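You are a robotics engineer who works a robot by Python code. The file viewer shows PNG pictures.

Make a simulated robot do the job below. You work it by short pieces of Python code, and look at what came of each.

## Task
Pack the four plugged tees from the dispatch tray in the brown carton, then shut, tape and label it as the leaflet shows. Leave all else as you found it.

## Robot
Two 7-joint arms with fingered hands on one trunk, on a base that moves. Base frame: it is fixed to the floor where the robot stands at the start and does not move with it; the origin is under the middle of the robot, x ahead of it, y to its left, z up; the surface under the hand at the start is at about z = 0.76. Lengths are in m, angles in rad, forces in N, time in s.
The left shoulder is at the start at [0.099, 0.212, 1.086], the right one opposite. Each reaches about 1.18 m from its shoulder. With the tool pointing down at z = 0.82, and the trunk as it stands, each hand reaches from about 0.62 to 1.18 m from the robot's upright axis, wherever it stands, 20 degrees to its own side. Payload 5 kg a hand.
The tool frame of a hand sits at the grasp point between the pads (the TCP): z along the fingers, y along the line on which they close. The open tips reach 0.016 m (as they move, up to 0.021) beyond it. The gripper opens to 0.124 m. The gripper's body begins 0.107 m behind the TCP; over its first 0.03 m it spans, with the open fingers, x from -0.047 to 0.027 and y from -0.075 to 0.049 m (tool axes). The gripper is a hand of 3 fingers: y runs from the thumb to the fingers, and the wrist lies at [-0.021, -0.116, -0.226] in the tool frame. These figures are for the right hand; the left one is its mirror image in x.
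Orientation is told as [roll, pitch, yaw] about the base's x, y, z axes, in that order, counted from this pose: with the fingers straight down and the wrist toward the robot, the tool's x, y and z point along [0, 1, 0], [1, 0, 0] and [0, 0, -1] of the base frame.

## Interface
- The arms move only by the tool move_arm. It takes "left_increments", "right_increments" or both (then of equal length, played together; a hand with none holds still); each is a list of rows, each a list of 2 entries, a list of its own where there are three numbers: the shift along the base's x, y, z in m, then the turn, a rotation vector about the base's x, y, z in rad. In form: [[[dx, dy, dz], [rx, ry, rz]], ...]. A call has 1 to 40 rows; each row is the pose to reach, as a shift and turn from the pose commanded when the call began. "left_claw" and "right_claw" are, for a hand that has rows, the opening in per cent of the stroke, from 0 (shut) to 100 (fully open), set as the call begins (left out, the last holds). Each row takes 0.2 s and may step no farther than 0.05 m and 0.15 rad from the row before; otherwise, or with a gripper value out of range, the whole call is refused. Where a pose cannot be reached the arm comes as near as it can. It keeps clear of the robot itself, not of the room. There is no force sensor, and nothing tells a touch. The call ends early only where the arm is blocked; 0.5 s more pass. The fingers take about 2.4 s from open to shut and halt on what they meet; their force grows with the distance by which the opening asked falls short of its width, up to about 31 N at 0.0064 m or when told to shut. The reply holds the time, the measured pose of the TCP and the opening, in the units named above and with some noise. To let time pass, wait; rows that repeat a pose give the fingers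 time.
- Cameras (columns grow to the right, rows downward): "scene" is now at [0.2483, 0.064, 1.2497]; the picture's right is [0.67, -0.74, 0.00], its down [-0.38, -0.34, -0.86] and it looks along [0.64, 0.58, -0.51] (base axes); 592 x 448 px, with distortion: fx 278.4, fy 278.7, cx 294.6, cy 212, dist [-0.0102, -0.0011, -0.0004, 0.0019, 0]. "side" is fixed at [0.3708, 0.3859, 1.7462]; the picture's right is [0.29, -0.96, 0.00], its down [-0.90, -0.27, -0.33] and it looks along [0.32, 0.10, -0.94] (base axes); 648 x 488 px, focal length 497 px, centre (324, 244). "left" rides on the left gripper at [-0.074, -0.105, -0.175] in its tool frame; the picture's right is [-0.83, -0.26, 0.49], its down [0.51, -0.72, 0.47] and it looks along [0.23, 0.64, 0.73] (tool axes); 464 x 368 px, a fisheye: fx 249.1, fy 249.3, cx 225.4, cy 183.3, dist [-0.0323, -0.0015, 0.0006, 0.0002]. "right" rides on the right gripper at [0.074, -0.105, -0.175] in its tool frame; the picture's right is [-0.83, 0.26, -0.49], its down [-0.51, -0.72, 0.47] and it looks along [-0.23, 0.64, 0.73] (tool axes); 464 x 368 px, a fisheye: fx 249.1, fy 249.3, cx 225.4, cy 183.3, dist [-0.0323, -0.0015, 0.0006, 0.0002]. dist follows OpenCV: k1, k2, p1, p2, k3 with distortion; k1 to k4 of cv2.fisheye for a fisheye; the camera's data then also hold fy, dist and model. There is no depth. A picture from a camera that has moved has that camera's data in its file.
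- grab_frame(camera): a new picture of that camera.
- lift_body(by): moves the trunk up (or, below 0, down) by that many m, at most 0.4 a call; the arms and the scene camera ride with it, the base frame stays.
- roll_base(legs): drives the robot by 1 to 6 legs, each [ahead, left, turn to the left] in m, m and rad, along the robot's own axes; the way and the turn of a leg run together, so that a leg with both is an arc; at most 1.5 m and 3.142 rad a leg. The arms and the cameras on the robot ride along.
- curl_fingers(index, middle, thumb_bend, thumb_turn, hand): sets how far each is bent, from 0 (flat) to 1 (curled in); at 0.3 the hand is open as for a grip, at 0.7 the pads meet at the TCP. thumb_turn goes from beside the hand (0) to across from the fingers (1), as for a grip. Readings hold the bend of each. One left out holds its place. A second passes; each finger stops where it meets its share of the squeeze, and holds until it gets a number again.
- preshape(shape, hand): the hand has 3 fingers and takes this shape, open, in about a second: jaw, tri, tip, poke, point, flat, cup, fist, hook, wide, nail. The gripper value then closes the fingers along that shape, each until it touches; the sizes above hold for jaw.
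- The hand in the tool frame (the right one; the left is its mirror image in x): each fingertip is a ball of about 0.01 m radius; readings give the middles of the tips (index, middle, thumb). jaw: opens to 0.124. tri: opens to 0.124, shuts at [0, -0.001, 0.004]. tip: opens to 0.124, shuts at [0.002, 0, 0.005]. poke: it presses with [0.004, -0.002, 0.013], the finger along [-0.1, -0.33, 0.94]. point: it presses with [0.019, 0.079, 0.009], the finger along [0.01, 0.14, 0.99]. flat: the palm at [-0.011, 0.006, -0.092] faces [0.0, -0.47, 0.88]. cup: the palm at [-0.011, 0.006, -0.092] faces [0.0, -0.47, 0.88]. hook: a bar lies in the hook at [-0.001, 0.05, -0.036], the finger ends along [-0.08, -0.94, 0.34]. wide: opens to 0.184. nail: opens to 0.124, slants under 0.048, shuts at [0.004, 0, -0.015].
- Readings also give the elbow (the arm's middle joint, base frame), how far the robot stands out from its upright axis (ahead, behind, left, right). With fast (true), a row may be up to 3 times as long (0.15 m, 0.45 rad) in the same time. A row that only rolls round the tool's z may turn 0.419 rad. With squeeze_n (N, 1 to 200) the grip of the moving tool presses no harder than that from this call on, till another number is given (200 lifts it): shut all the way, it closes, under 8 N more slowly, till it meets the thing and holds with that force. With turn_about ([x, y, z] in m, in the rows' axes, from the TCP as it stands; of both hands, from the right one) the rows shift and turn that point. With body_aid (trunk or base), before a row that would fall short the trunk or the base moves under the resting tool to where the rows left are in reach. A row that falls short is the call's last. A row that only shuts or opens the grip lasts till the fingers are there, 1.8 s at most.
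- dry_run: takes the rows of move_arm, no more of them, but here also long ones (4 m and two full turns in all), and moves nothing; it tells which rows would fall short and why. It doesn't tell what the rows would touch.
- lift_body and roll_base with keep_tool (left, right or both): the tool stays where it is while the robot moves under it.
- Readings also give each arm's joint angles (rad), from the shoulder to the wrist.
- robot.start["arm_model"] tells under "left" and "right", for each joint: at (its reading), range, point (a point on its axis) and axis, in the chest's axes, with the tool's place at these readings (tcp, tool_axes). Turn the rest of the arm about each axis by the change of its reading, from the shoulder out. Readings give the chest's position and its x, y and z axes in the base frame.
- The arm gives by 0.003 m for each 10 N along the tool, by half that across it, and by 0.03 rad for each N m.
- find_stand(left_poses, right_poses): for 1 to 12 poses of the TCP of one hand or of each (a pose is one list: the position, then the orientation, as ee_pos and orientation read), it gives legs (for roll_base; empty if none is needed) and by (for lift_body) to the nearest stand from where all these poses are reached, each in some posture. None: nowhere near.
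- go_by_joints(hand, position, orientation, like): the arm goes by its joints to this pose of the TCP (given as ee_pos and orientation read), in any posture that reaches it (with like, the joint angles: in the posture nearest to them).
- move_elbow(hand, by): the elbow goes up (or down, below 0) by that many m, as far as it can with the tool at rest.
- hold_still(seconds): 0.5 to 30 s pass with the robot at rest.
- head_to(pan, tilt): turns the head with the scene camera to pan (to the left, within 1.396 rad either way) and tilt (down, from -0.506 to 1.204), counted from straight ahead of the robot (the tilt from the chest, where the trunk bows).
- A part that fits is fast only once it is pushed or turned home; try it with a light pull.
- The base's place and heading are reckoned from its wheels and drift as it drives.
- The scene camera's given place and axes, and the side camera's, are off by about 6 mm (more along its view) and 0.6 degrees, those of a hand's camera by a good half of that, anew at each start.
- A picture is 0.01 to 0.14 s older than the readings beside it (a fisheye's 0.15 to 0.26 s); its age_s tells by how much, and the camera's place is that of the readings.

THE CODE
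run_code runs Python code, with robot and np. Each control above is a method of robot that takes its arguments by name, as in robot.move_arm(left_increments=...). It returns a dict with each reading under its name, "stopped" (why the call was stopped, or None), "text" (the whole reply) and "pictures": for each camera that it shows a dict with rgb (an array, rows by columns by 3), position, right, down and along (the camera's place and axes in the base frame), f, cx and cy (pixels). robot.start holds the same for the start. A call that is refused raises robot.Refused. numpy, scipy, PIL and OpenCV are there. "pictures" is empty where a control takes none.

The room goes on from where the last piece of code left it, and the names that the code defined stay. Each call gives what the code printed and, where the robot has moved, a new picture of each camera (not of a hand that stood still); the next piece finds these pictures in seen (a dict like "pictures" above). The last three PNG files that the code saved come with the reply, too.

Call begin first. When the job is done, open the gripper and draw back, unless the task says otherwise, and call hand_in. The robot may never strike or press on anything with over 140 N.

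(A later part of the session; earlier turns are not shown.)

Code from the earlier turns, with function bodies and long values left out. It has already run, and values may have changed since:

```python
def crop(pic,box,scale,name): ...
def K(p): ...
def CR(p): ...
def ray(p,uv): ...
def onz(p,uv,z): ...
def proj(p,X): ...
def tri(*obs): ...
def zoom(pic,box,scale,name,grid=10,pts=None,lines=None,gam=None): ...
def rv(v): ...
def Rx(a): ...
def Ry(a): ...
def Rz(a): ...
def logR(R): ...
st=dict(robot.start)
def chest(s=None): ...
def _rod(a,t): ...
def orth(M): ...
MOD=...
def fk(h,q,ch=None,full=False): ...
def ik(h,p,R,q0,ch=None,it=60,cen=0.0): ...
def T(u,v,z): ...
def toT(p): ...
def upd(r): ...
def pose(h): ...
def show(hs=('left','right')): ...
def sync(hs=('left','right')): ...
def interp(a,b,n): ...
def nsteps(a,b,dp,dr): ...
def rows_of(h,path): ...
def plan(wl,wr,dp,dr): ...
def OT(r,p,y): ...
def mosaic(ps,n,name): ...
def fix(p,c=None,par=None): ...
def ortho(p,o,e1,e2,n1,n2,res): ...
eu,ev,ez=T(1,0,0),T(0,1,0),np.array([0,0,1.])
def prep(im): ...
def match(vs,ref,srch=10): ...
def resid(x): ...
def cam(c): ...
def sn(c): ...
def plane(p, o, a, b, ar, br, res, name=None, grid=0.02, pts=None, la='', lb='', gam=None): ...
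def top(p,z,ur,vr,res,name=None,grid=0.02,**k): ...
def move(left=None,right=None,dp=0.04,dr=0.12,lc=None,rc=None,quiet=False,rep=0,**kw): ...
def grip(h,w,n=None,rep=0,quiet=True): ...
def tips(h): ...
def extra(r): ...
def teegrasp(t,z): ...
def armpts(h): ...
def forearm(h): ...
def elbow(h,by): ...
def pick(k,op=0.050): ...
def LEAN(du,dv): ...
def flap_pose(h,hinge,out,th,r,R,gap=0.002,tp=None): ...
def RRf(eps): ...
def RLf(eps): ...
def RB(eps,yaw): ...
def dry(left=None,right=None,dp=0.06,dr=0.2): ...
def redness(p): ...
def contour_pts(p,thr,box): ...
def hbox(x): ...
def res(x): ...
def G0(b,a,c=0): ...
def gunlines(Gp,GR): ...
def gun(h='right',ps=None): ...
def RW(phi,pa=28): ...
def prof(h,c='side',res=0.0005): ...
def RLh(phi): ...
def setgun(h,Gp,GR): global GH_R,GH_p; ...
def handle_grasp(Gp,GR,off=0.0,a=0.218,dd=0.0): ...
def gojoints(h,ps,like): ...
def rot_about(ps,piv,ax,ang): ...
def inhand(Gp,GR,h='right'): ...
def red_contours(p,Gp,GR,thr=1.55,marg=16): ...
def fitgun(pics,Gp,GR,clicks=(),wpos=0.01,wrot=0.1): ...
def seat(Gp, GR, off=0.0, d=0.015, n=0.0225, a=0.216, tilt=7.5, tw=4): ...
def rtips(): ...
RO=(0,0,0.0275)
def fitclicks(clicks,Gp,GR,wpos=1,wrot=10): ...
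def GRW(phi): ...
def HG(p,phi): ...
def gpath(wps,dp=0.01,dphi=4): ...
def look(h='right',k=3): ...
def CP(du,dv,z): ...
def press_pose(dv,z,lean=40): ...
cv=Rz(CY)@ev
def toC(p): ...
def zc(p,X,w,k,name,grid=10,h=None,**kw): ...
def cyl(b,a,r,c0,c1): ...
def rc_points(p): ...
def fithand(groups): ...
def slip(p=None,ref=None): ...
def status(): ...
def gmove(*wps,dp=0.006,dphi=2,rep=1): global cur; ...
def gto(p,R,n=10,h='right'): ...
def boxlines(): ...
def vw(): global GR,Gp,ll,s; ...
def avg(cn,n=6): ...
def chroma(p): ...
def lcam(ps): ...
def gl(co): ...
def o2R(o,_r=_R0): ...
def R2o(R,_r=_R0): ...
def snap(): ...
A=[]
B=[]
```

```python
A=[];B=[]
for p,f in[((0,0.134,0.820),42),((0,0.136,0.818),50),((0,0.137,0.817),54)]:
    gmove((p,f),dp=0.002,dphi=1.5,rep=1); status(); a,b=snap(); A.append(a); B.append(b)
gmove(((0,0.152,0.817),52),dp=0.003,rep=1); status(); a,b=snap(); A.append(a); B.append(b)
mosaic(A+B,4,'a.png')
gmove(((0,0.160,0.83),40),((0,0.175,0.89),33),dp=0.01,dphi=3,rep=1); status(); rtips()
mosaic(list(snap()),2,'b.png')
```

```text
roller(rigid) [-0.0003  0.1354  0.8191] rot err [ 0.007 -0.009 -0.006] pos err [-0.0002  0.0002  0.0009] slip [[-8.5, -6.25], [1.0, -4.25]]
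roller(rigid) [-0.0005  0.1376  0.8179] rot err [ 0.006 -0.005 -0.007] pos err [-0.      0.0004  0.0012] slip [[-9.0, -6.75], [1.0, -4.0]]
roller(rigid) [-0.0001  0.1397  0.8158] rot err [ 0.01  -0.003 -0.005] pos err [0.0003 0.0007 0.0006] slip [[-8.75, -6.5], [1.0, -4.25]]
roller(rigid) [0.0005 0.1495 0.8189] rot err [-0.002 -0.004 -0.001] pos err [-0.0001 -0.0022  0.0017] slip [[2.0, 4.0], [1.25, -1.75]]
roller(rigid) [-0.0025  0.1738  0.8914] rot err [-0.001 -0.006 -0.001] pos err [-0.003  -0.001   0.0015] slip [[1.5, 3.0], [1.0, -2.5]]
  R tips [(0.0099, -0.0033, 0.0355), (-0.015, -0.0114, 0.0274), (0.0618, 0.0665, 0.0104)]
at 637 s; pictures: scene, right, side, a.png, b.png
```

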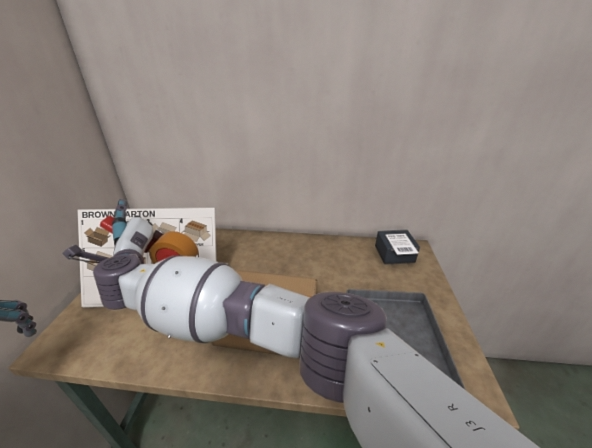

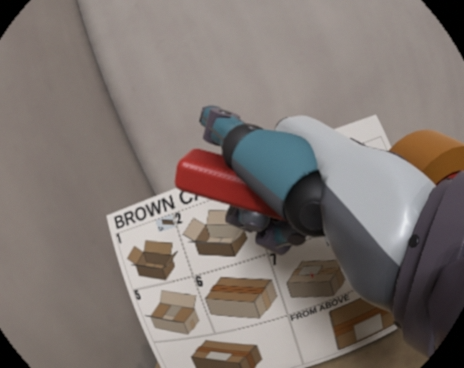

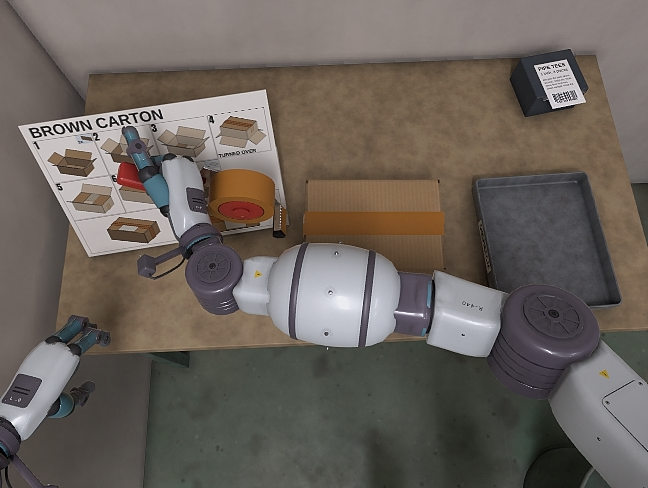

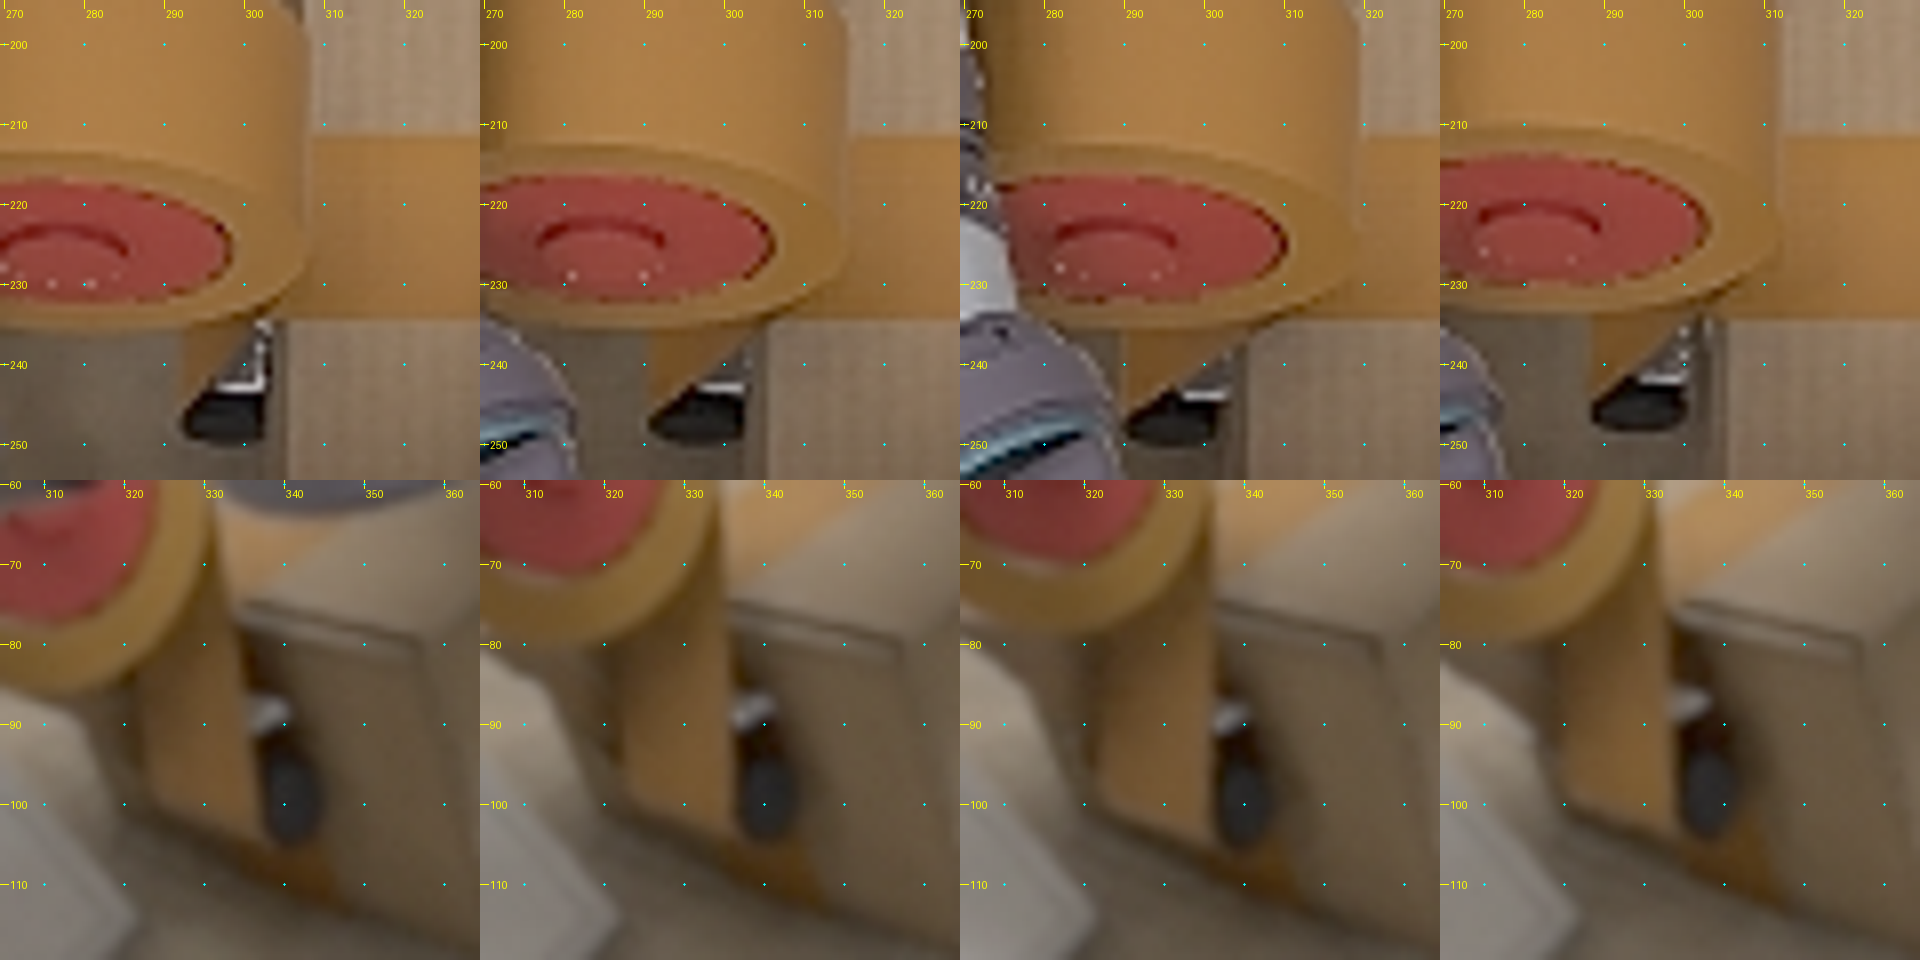

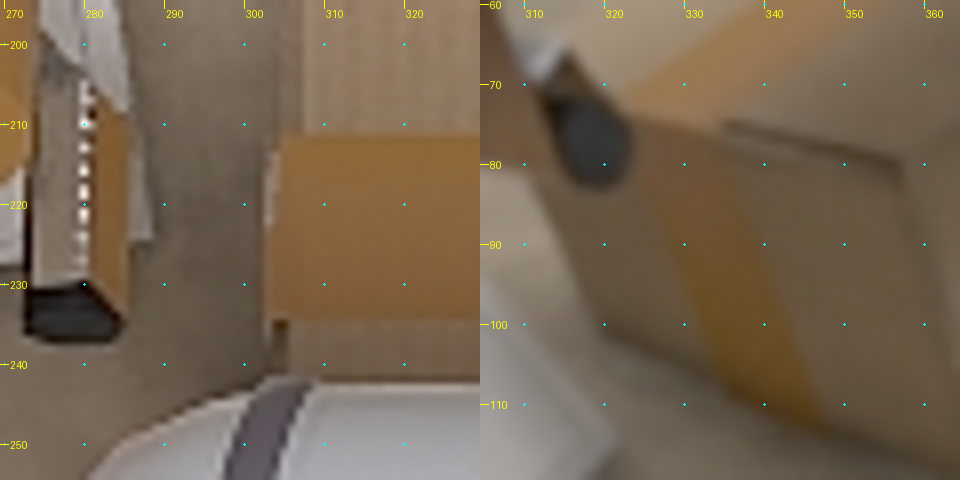

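```python
s=cam('side'); c=cam('scene'); ll=cam('left'); Gp,GR=gun()
Gq,GRq=fitgun([s,c,ll],Gp,GR)
print(toC(Gq),np.degrees(np.arcsin(GRq[2,1])),toT(GRq[:,2]))
zoom(s,(100,120,330,270),5,'a.png',10,gam=0.7,lines=gunlines(Gq,GRq))
zoom(ll,(150,0,380,130),5,'b.png',10,gam=0.7,lines=gunlines(Gq,GRq))
print(MOD['right']['rng'].round(2).tolist()); print(st['right_joint angles']); inhand(Gq,GRq)
```

```text
fit [0.0018 0.0013 0.    ] [ 0.2 -2.3 -2. ] med [np.float64(0.36), np.float64(1.06), np.float64(0.87)]
[-0.0002  0.178   0.8901] 34.97826184211001 [-0.996   0.0787 -0.0422]
[[-1.15, 2.97], [-0.4, 2.57], [-2.57, 2.57], [0.03, 2.51], [-2.86, 2.86], [-2.01, 2.01], [-3.0, 3.0]]
[1.511, -0.321, -1.527, 1.066, -0.283, -0.927, 2.482]
a 0.18 x -0.0397 d -0.0027 n -0.0020
a 0.218 x -0.0046 d 0.0033 n 0.0112
a 0.26 x 0.0342 d 0.0098 n 0.0258
twist deg -7.2
at 637 s; pictures: a.png, b.png
```

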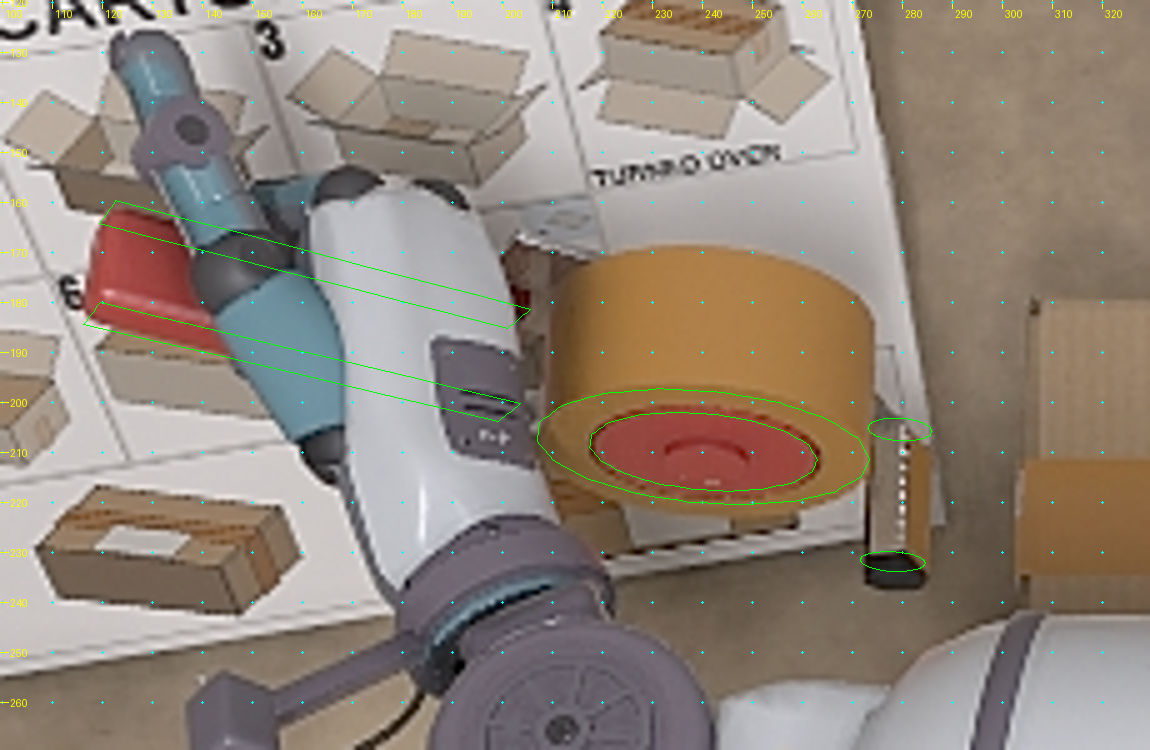

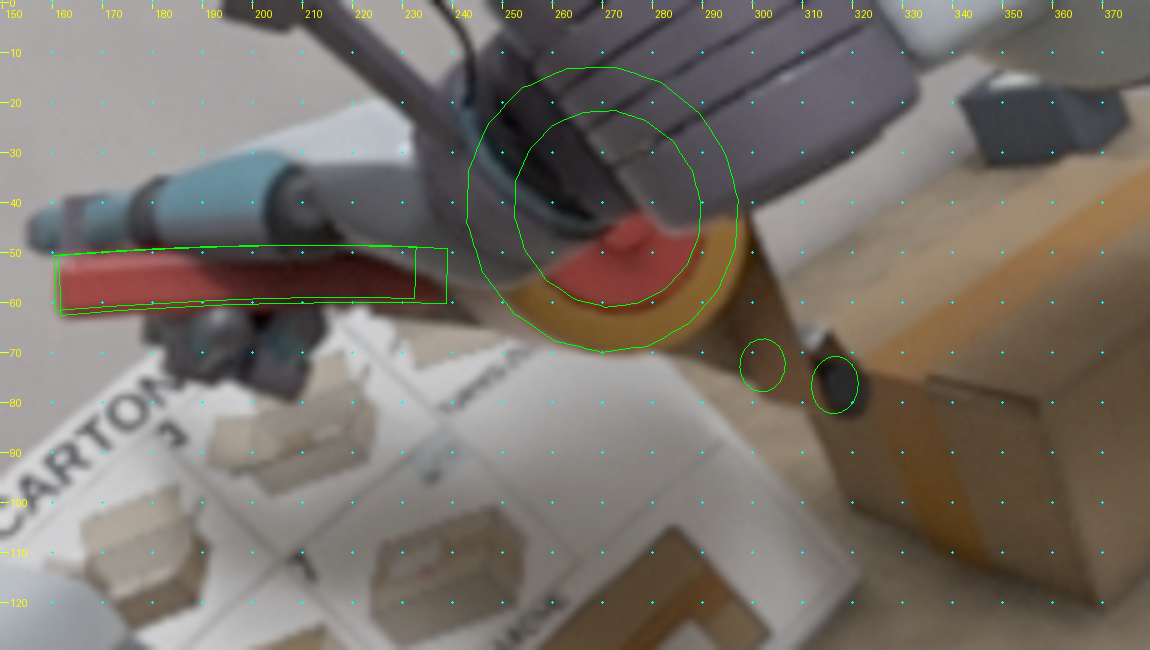

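```python
Gq,GRq=fitgun([s,c,ll],Gq,GRq,clicks=[(s,RO,(278.8,235.2)),(ll,RO,(318.5,77.4))])
print(toC(Gq),np.degrees(np.arcsin(GRq[2,1])),toT(GRq[:,2]))
setgun('right',Gq,GRq); rref=cam('right'); sync(['right'])
def trace(h,path,q=None,cen=0.15):
    q=np.array(st[h+'_joint angles']) if q is None else q
    for p_,R_ in path: q,e1,e2=ik(h,p_,R_,q,cen=cen)
    ps=fk(h,q,full=True)[2]
    print('  q',q.round(2),'err',round(e1,4),round(e2,3),'elb',toT(ps[3]).round(2),'wr',toT(ps[5]).round(2)); return q
for phi in(78,90,105,120,150):
    w=gpath([(CP(0,0.175,0.89),35),(CP(0,0.0,0.95),60),(CP(0,-0.16,0.93),phi),(CP(0,-0.16,0.83),phi)],0.02,5)
    print(phi); trace('right',w); dry(right=w)
```

```text
fit [-0.0007 -0.0009  0.0015] [-1.   2.6 -0.1] med [np.float64(0.86), np.float64(1.11), np.float64(0.82)]
[-0.0059  0.1779  0.8887] 35.099178030166684 [-0.9977  0.067   0.0038]
roller [0.8278 0.305  0.8887] a [0.057  0.8162 0.575 ] c [-0.9977  0.067   0.0038]
78
  q [ 0.58  0.08 -0.38  1.92  0.23 -0.28  1.57] err 0.0 0.0 elb [ 0.28 -0.25  0.82] wr [ 0.65 -0.09  1.  ]
['every row is in reach']
90
  q [ 0.54  0.08 -0.31  1.92  0.48 -0.16  1.5 ] err 0.0 0.0 elb [ 0.26 -0.26  0.82] wr [ 0.65 -0.12  0.98]
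['every row is in reach']
105
  q [ 0.51  0.16 -0.29  1.89  0.93  0.05  1.34] err 0.0 0.0 elb [ 0.24 -0.29  0.82] wr [ 0.65 -0.16  0.95]
['every row is in reach']
120
  q [ 0.56  0.39 -0.48  1.84  1.25  0.43  1.42] err 0.0 0.0 elb [ 0.26 -0.39  0.85] wr [ 0.64 -0.18  0.91]
['every row is in reach']
150
  q [ 0.59  0.49 -0.64  1.67  1.31  0.89  1.96] err 0.0 0.0 elb [ 0.27 -0.43  0.87] wr [ 0.64 -0.2   0.82]
['every row is in reach']
at 637 s; pictures: scene, side
```

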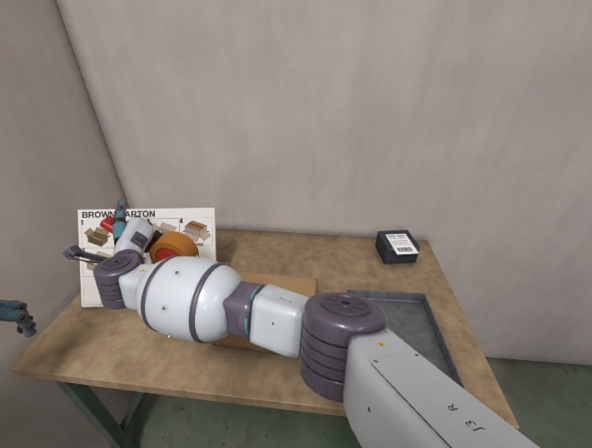

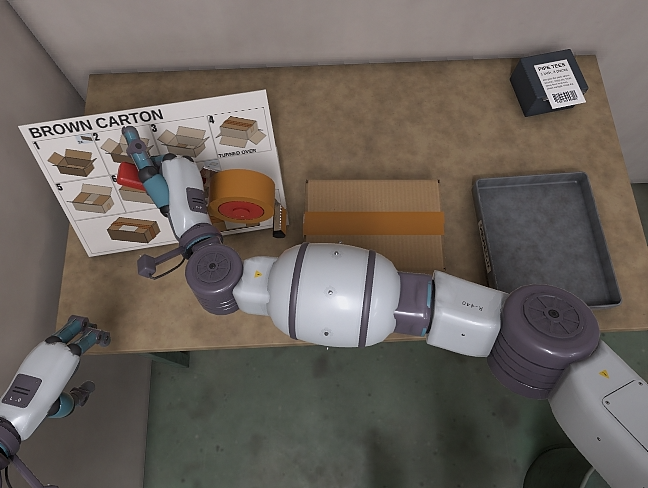

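```python
w=gto(CP(0,0.175,0.92),GRW(38),4); move(right=w,quiet=True); cur=[CP(0,0.175,0.92),38]
gmove(((0,0.0,0.95),60),((0,-0.175,0.93),88),dp=0.02,dphi=4,rep=0); forearm('right'); show(['right'])
gmove(((0,-0.172,0.85),88),dp=0.015,rep=1); status(); forearm('right'); rtips()
s=cam('side'); c=cam('scene'); ll=cam('left'); Gp,GR=gun()
zc(s,Gp+0.1*ez,80,6,'a.png',10,gam=0.7,lines=gunlines(Gp,GR))
zc(c,Gp+0.1*ez,80,6,'b.png',10,gam=0.7,lines=gunlines(Gp,GR))
```

```text
right elbow [ 0.349 -0.389  0.875] bulge [ 0.527 -0.249  0.979] wrist [ 0.648 -0.135  1.081]
right T [ 0.8447 -0.0051  1.1805] o [110.2  -0.5 -27.4] w 0.0 q [ 0.77  0.38 -0.53  2.06 -0.33 -0.4   2.58] elb [ 0.345 -0.388  0.874]
roller(rigid) [ 0.0036 -0.1697  0.8483] rot err [ 0.002 -0.004  0.006] pos err [ 0.0025  0.0017 -0.0015] slip [[-4.25, -2.5], [-0.5, 2.75]]
right elbow [ 0.295 -0.337  0.841] bulge [ 0.502 -0.221  0.917] wrist [ 0.651 -0.127  1.001]
  R tips [(0.0101, -0.0051, 0.035), (-0.0156, -0.012, 0.0263), (0.0618, 0.0665, 0.0104)]
at 644 s; pictures: scene, right, side, a.png, b.png
```

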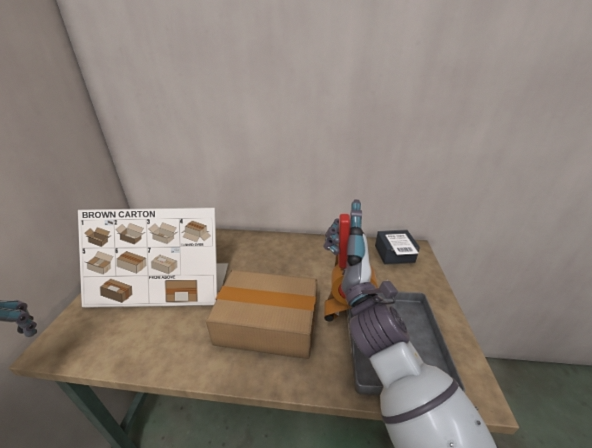

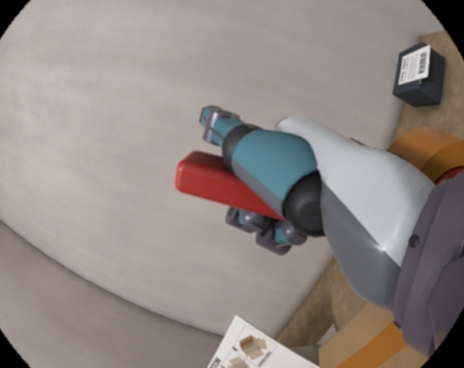

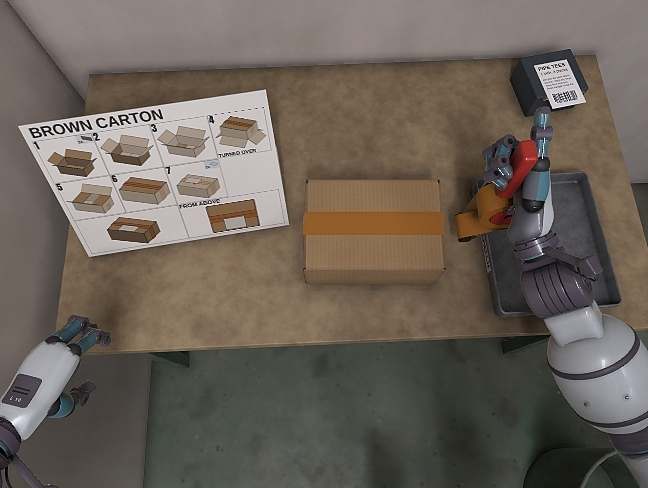

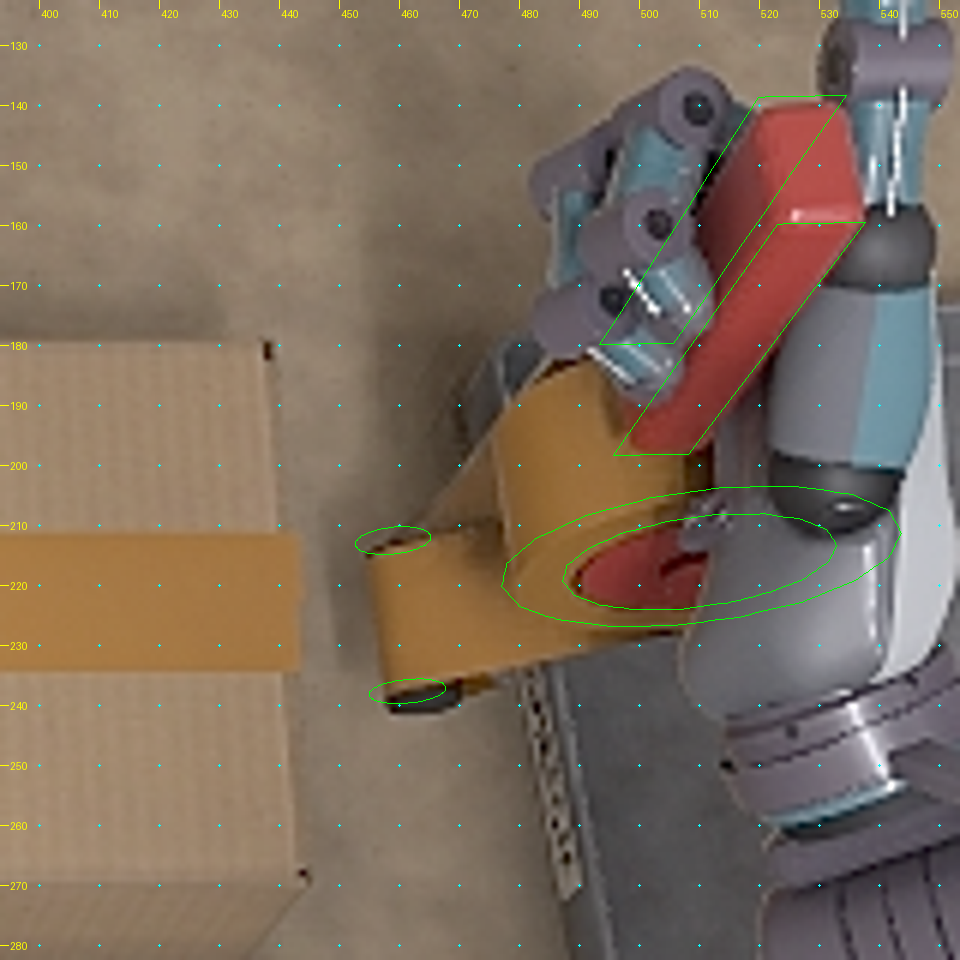

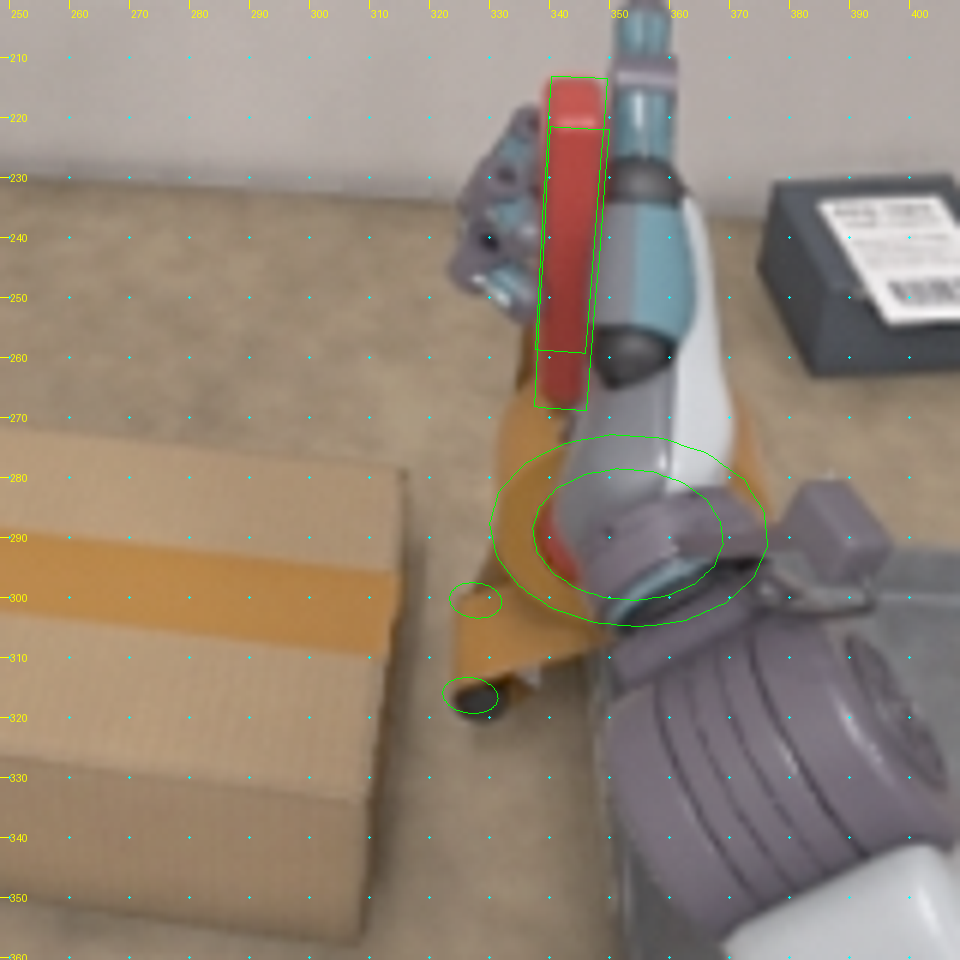

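```python
Gq,GRq=fitgun([s,c],Gp,GR,clicks=[(s,RO,(464,239)),(c,RO,(328.6,317.3))])
print(toC(Gq),np.degrees(np.arctan2(GRq[2,1],GRq[:,1]@cv)),toT(GRq[:,2]))
setgun('right',Gq,GRq); rref=cam('right'); sync(['right'])
def snapR():
    s=avg('side',2); l=avg('scene',2)
    return zoom(s,(425,200,485,260),8,None,10,gam=0.7),zoom(l,(295,285,355,345),8,None,10,gam=0.7)
w=gto(CP(0,-0.156,0.811),GRW(87),8); move(right=w,quiet=True,rep=2); cur=[CP(0,-0.156,0.811),87]; status(); forearm('right')
A=[];B=[]
for dv in(-0.143,-0.139,-0.135,-0.131):
    gmove(((0,dv,0.811),87),dp=0.002,rep=2); status(); a,b=snapR(); A.append(a); B.append(b)
mosaic(A+B,4,'a.png'); rtips()
```

```text
fit [0.0007 0.004  0.0017] [0.4 4.5 0.6] med [np.float64(0.69), np.float64(0.45)]
[-0.0002 -0.1719  0.852 ] 87.58095970842199 [-0.9996 -0.0266 -0.0074]
roller [ 0.8134 -0.0446  0.852 ] a [-0.0086  0.0428  0.999 ] c [-0.9996 -0.0266 -0.0074]
roller(rigid) [-0.0015 -0.1585  0.8118] rot err [ 0.003  0.007 -0.003] pos err [ 0.0002 -0.0032  0.0007] slip [[-0.5, -1.25], [0.0, 0.5]]
right elbow [ 0.263 -0.268  0.82 ] bulge [ 0.484 -0.172  0.886] wrist [ 0.646 -0.097  0.963]
roller(rigid) [-0.0011 -0.1433  0.812 ] rot err [ 0.003  0.007 -0.003] pos err [ 0.0006 -0.001   0.0009] slip [[-1.0, -1.25], [0.0, 0.5]]
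roller(rigid) [-0.0024 -0.1412  0.8119] rot err [-0.002  0.007 -0.004] pos err [-0.0006 -0.0018  0.0005] slip [[-1.5, -2.25], [0.0, 1.25]]
roller(rigid) [-0.0002 -0.1399  0.8113] rot err [-0.007  0.004 -0.003] pos err [ 0.0006 -0.0032 -0.0002] slip [[-2.75, -3.5], [0.0, 2.0]]
roller(rigid) [-0.0012 -0.1377  0.8127] rot err [-0.013  0.004 -0.001] pos err [-0.0004 -0.0035  0.0009] slip [[-4.75, -4.5], [-0.25, 3.0]]
  R tips [(0.0095, -0.0053, 0.0353), (-0.0155, -0.0129, 0.0261), (0.0618, 0.0665, 0.0104)]
at 651 s; pictures: scene, right, side, a.png
```

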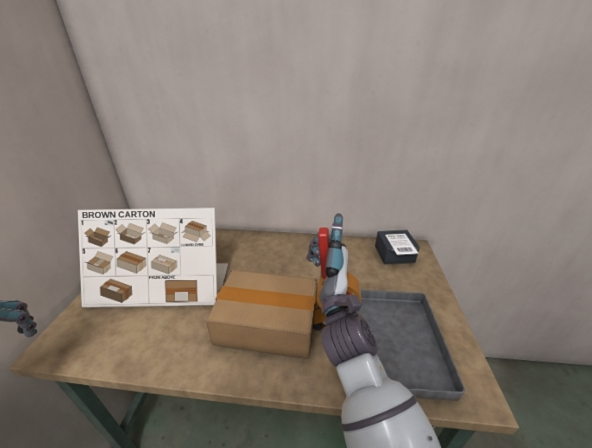

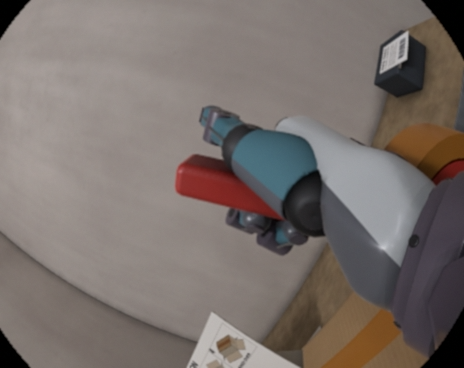

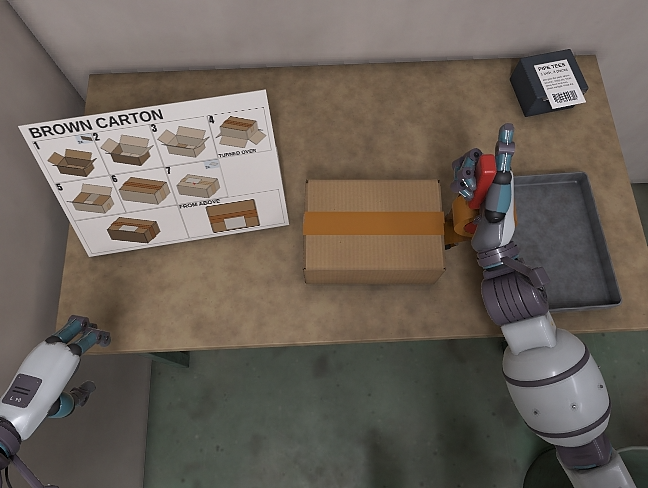

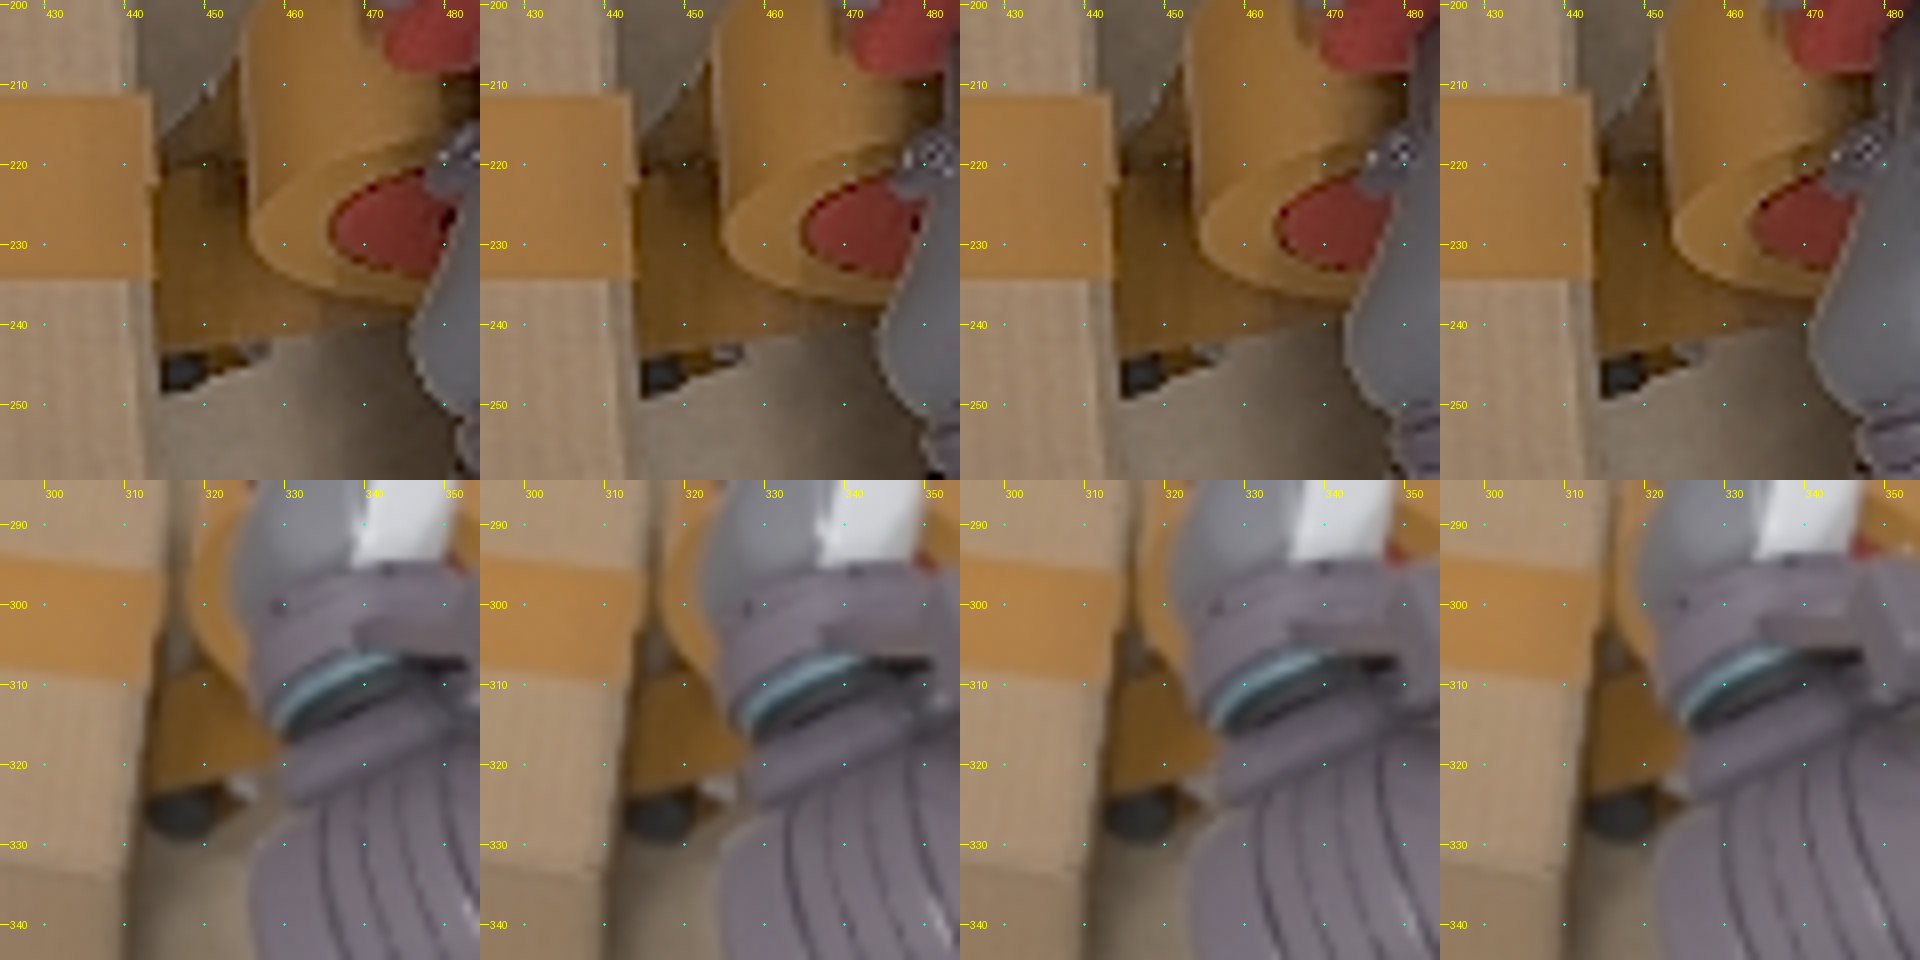

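```python
A=[];B=[]
for dv in(-0.128,-0.125):
    gmove(((0,dv,0.811),87),dp=0.002,rep=2); status(); a,b=snapR(); A.append(a); B.append(b)
mosaic(A+B,4,'a.png'); rtips()
```

```text
roller(rigid) [-0.0007 -0.1362  0.8123] rot err [-0.021  0.007 -0.002] pos err [ 0.0007 -0.0031  0.    ] slip [[-5.25, -5.0], [0.0, 3.25]]
roller(rigid) [-0.0013 -0.1347  0.8127] rot err [-0.027  0.006  0.001] pos err [-0.0003 -0.0028  0.0002] slip [[0.0, -10.0], [-0.25, 4.0]]
  R tips [(0.0085, -0.0062, 0.0363), (-0.0155, -0.0129, 0.0261), (0.0626, 0.066, 0.0098)]
at 653 s; pictures: scene, right, side, a.png
```

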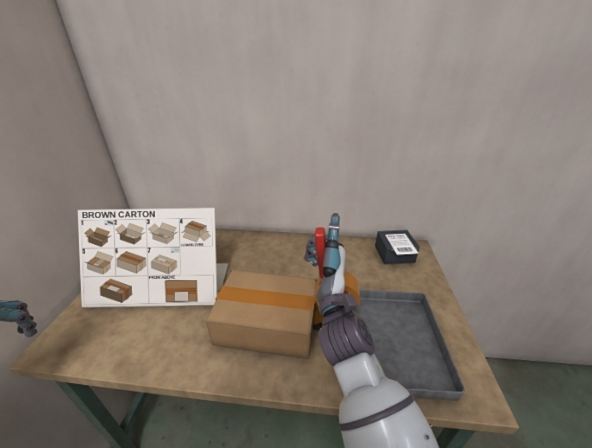

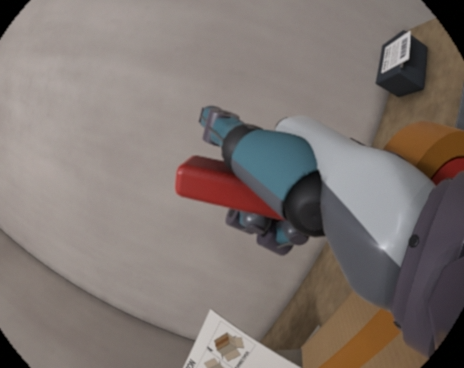

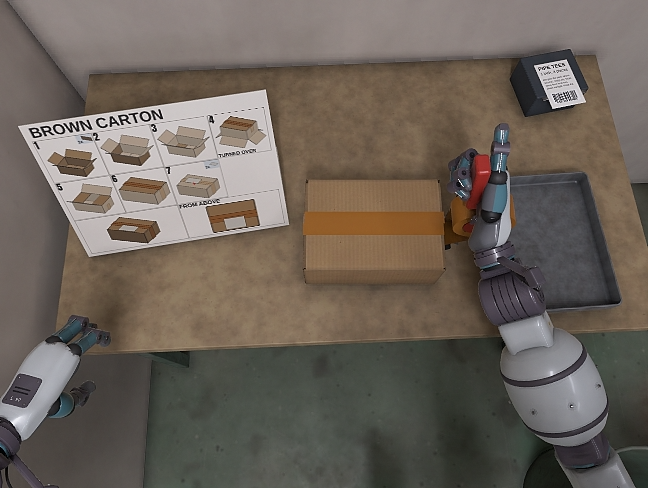

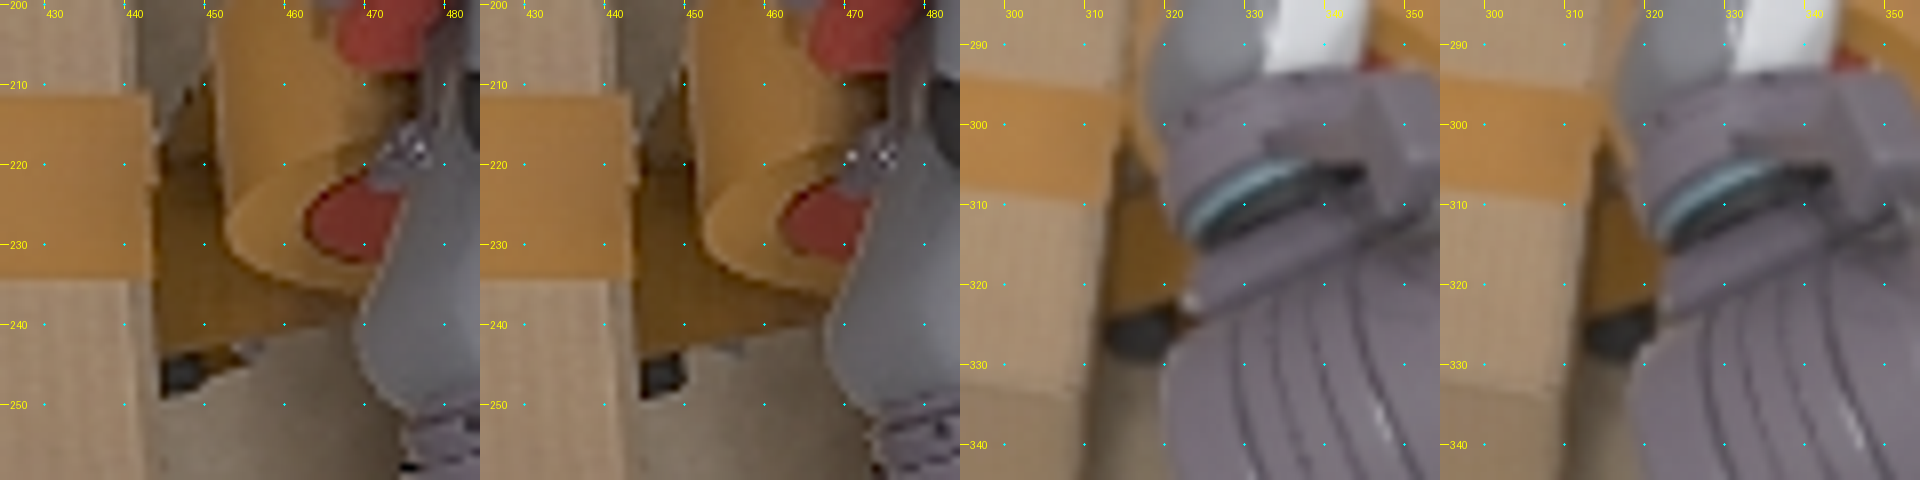

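```python
A=[];B=[]
for p in[(0,-0.123,0.811),(0,-0.123,0.827),(0,-0.123,0.843),(0,-0.123,0.857)]:
    gmove((p,87),dp=0.002,rep=1); status(); a,b=snapR(); A.append(a); B.append(b)
mosaic(A+B,4,'a.png'); rtips()
```

```text
roller(rigid) [-0.0005 -0.1327  0.8121] rot err [-0.03   0.006 -0.001] pos err [ 0.0005 -0.0023 -0.0006] slip [[0.0, -10.0], [-0.25, 4.0]]
roller(rigid) [-0.0017 -0.1323  0.829 ] rot err [-0.031  0.008 -0.001] pos err [-0.0003 -0.0016  0.0002] slip [[-0.75, -10.25], [-0.25, 4.25]]
roller(rigid) [-0.0018 -0.1308  0.8439] rot err [-0.031  0.008 -0.001] pos err [-0.0003 -0.0001 -0.0009] slip [[0.25, -11.0], [-0.25, 4.5]]
roller(rigid) [-0.002  -0.134   0.8588] rot err [-0.031  0.008 -0.001] pos err [-0.0006 -0.0033  0.    ] slip [[-0.25, -10.75], [-0.25, 4.5]]
  R tips [(0.0085, -0.0062, 0.0363), (-0.0155, -0.0129, 0.0261), (0.0626, 0.066, 0.0098)]
at 662 s; pictures: scene, right, side, a.png
```

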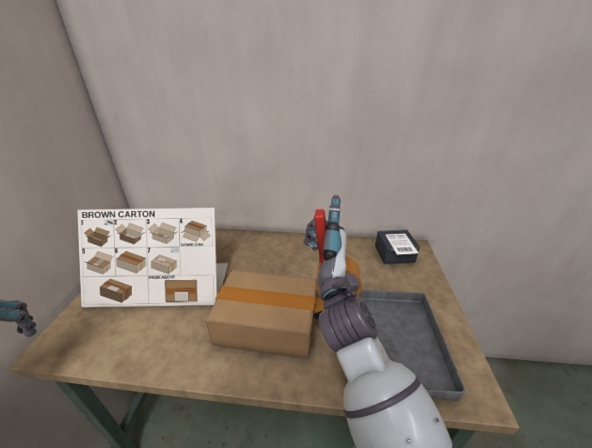

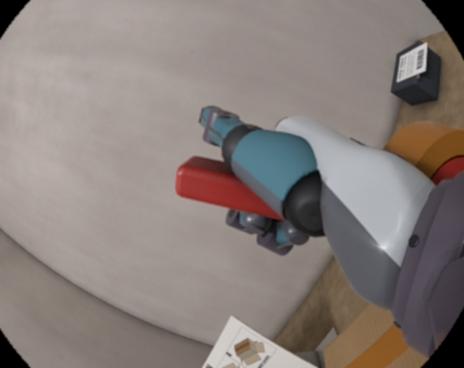

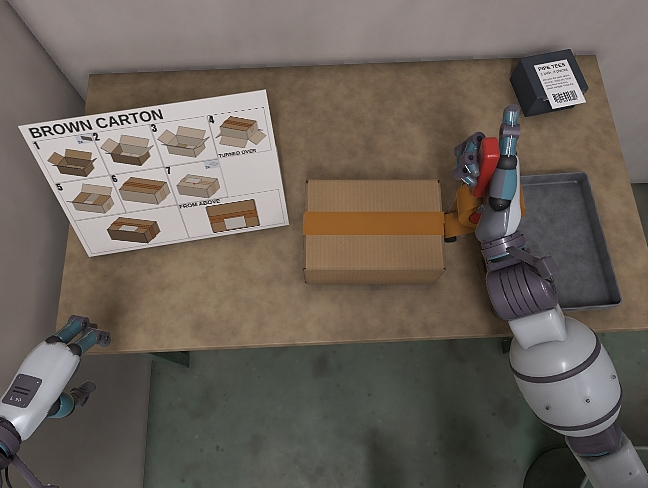

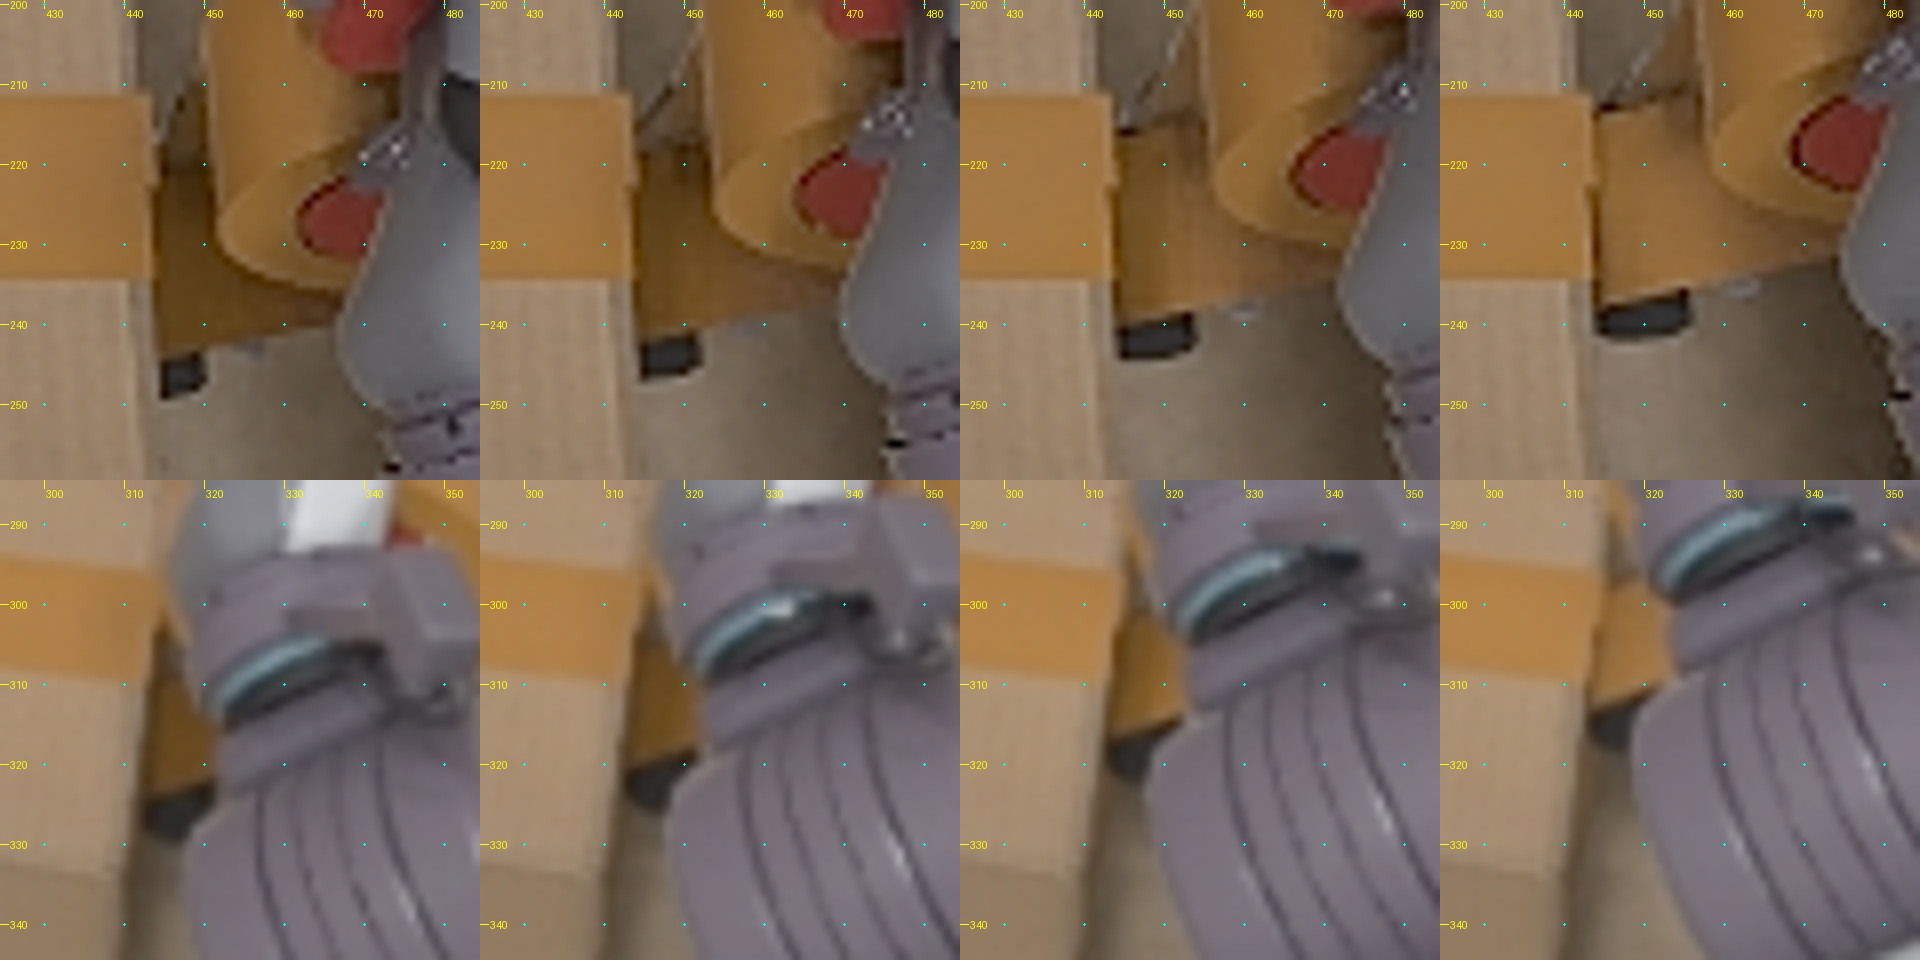

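```python
gmove(((0,-0.124,0.864),87),((0,-0.126,0.870),87),((0,-0.125,0.876),87),((0,-0.118,0.880),87),dp=0.002,rep=1); status()
gmove(((0,-0.115,0.882),45),dp=0.004,dphi=3,rep=2); status(); forearm('right'); rtips()
s=cam('side'); c=cam('scene'); ll=cam('left'); Gp,GR=gun()
zc(s,Gp+0.1*ez+0.08*cv,80,6,'a.png',10,gam=0.7,lines=gunlines(Gp,GR))
zc(c,Gp+0.1*ez+0.08*cv,70,7,'b.png',10,gam=0.7,lines=gunlines(Gp,GR))
```

```text
roller(rigid) [-0.0023 -0.1233  0.8827] rot err [-0.015  0.01  -0.003] pos err [-0.0001 -0.0015  0.0016] slip [[-5.0, -5.0], [-0.25, 3.25]]
roller(rigid) [-0.003  -0.1166  0.8841] rot err [-0.004  0.    -0.003] pos err [-0.0024 -0.0009  0.0012] slip [[-1.0, -1.75], [0.0, 0.0]]
right elbow [ 0.419 -0.277  0.888] bulge [ 0.56  -0.087  0.964] wrist [0.653 0.064 1.046]
  R tips [(0.0085, -0.0054, 0.035), (-0.0151, -0.0117, 0.0267), (0.0623, 0.0673, 0.0103)]
at 670 s; pictures: scene, right, side, a.png, b.png
```

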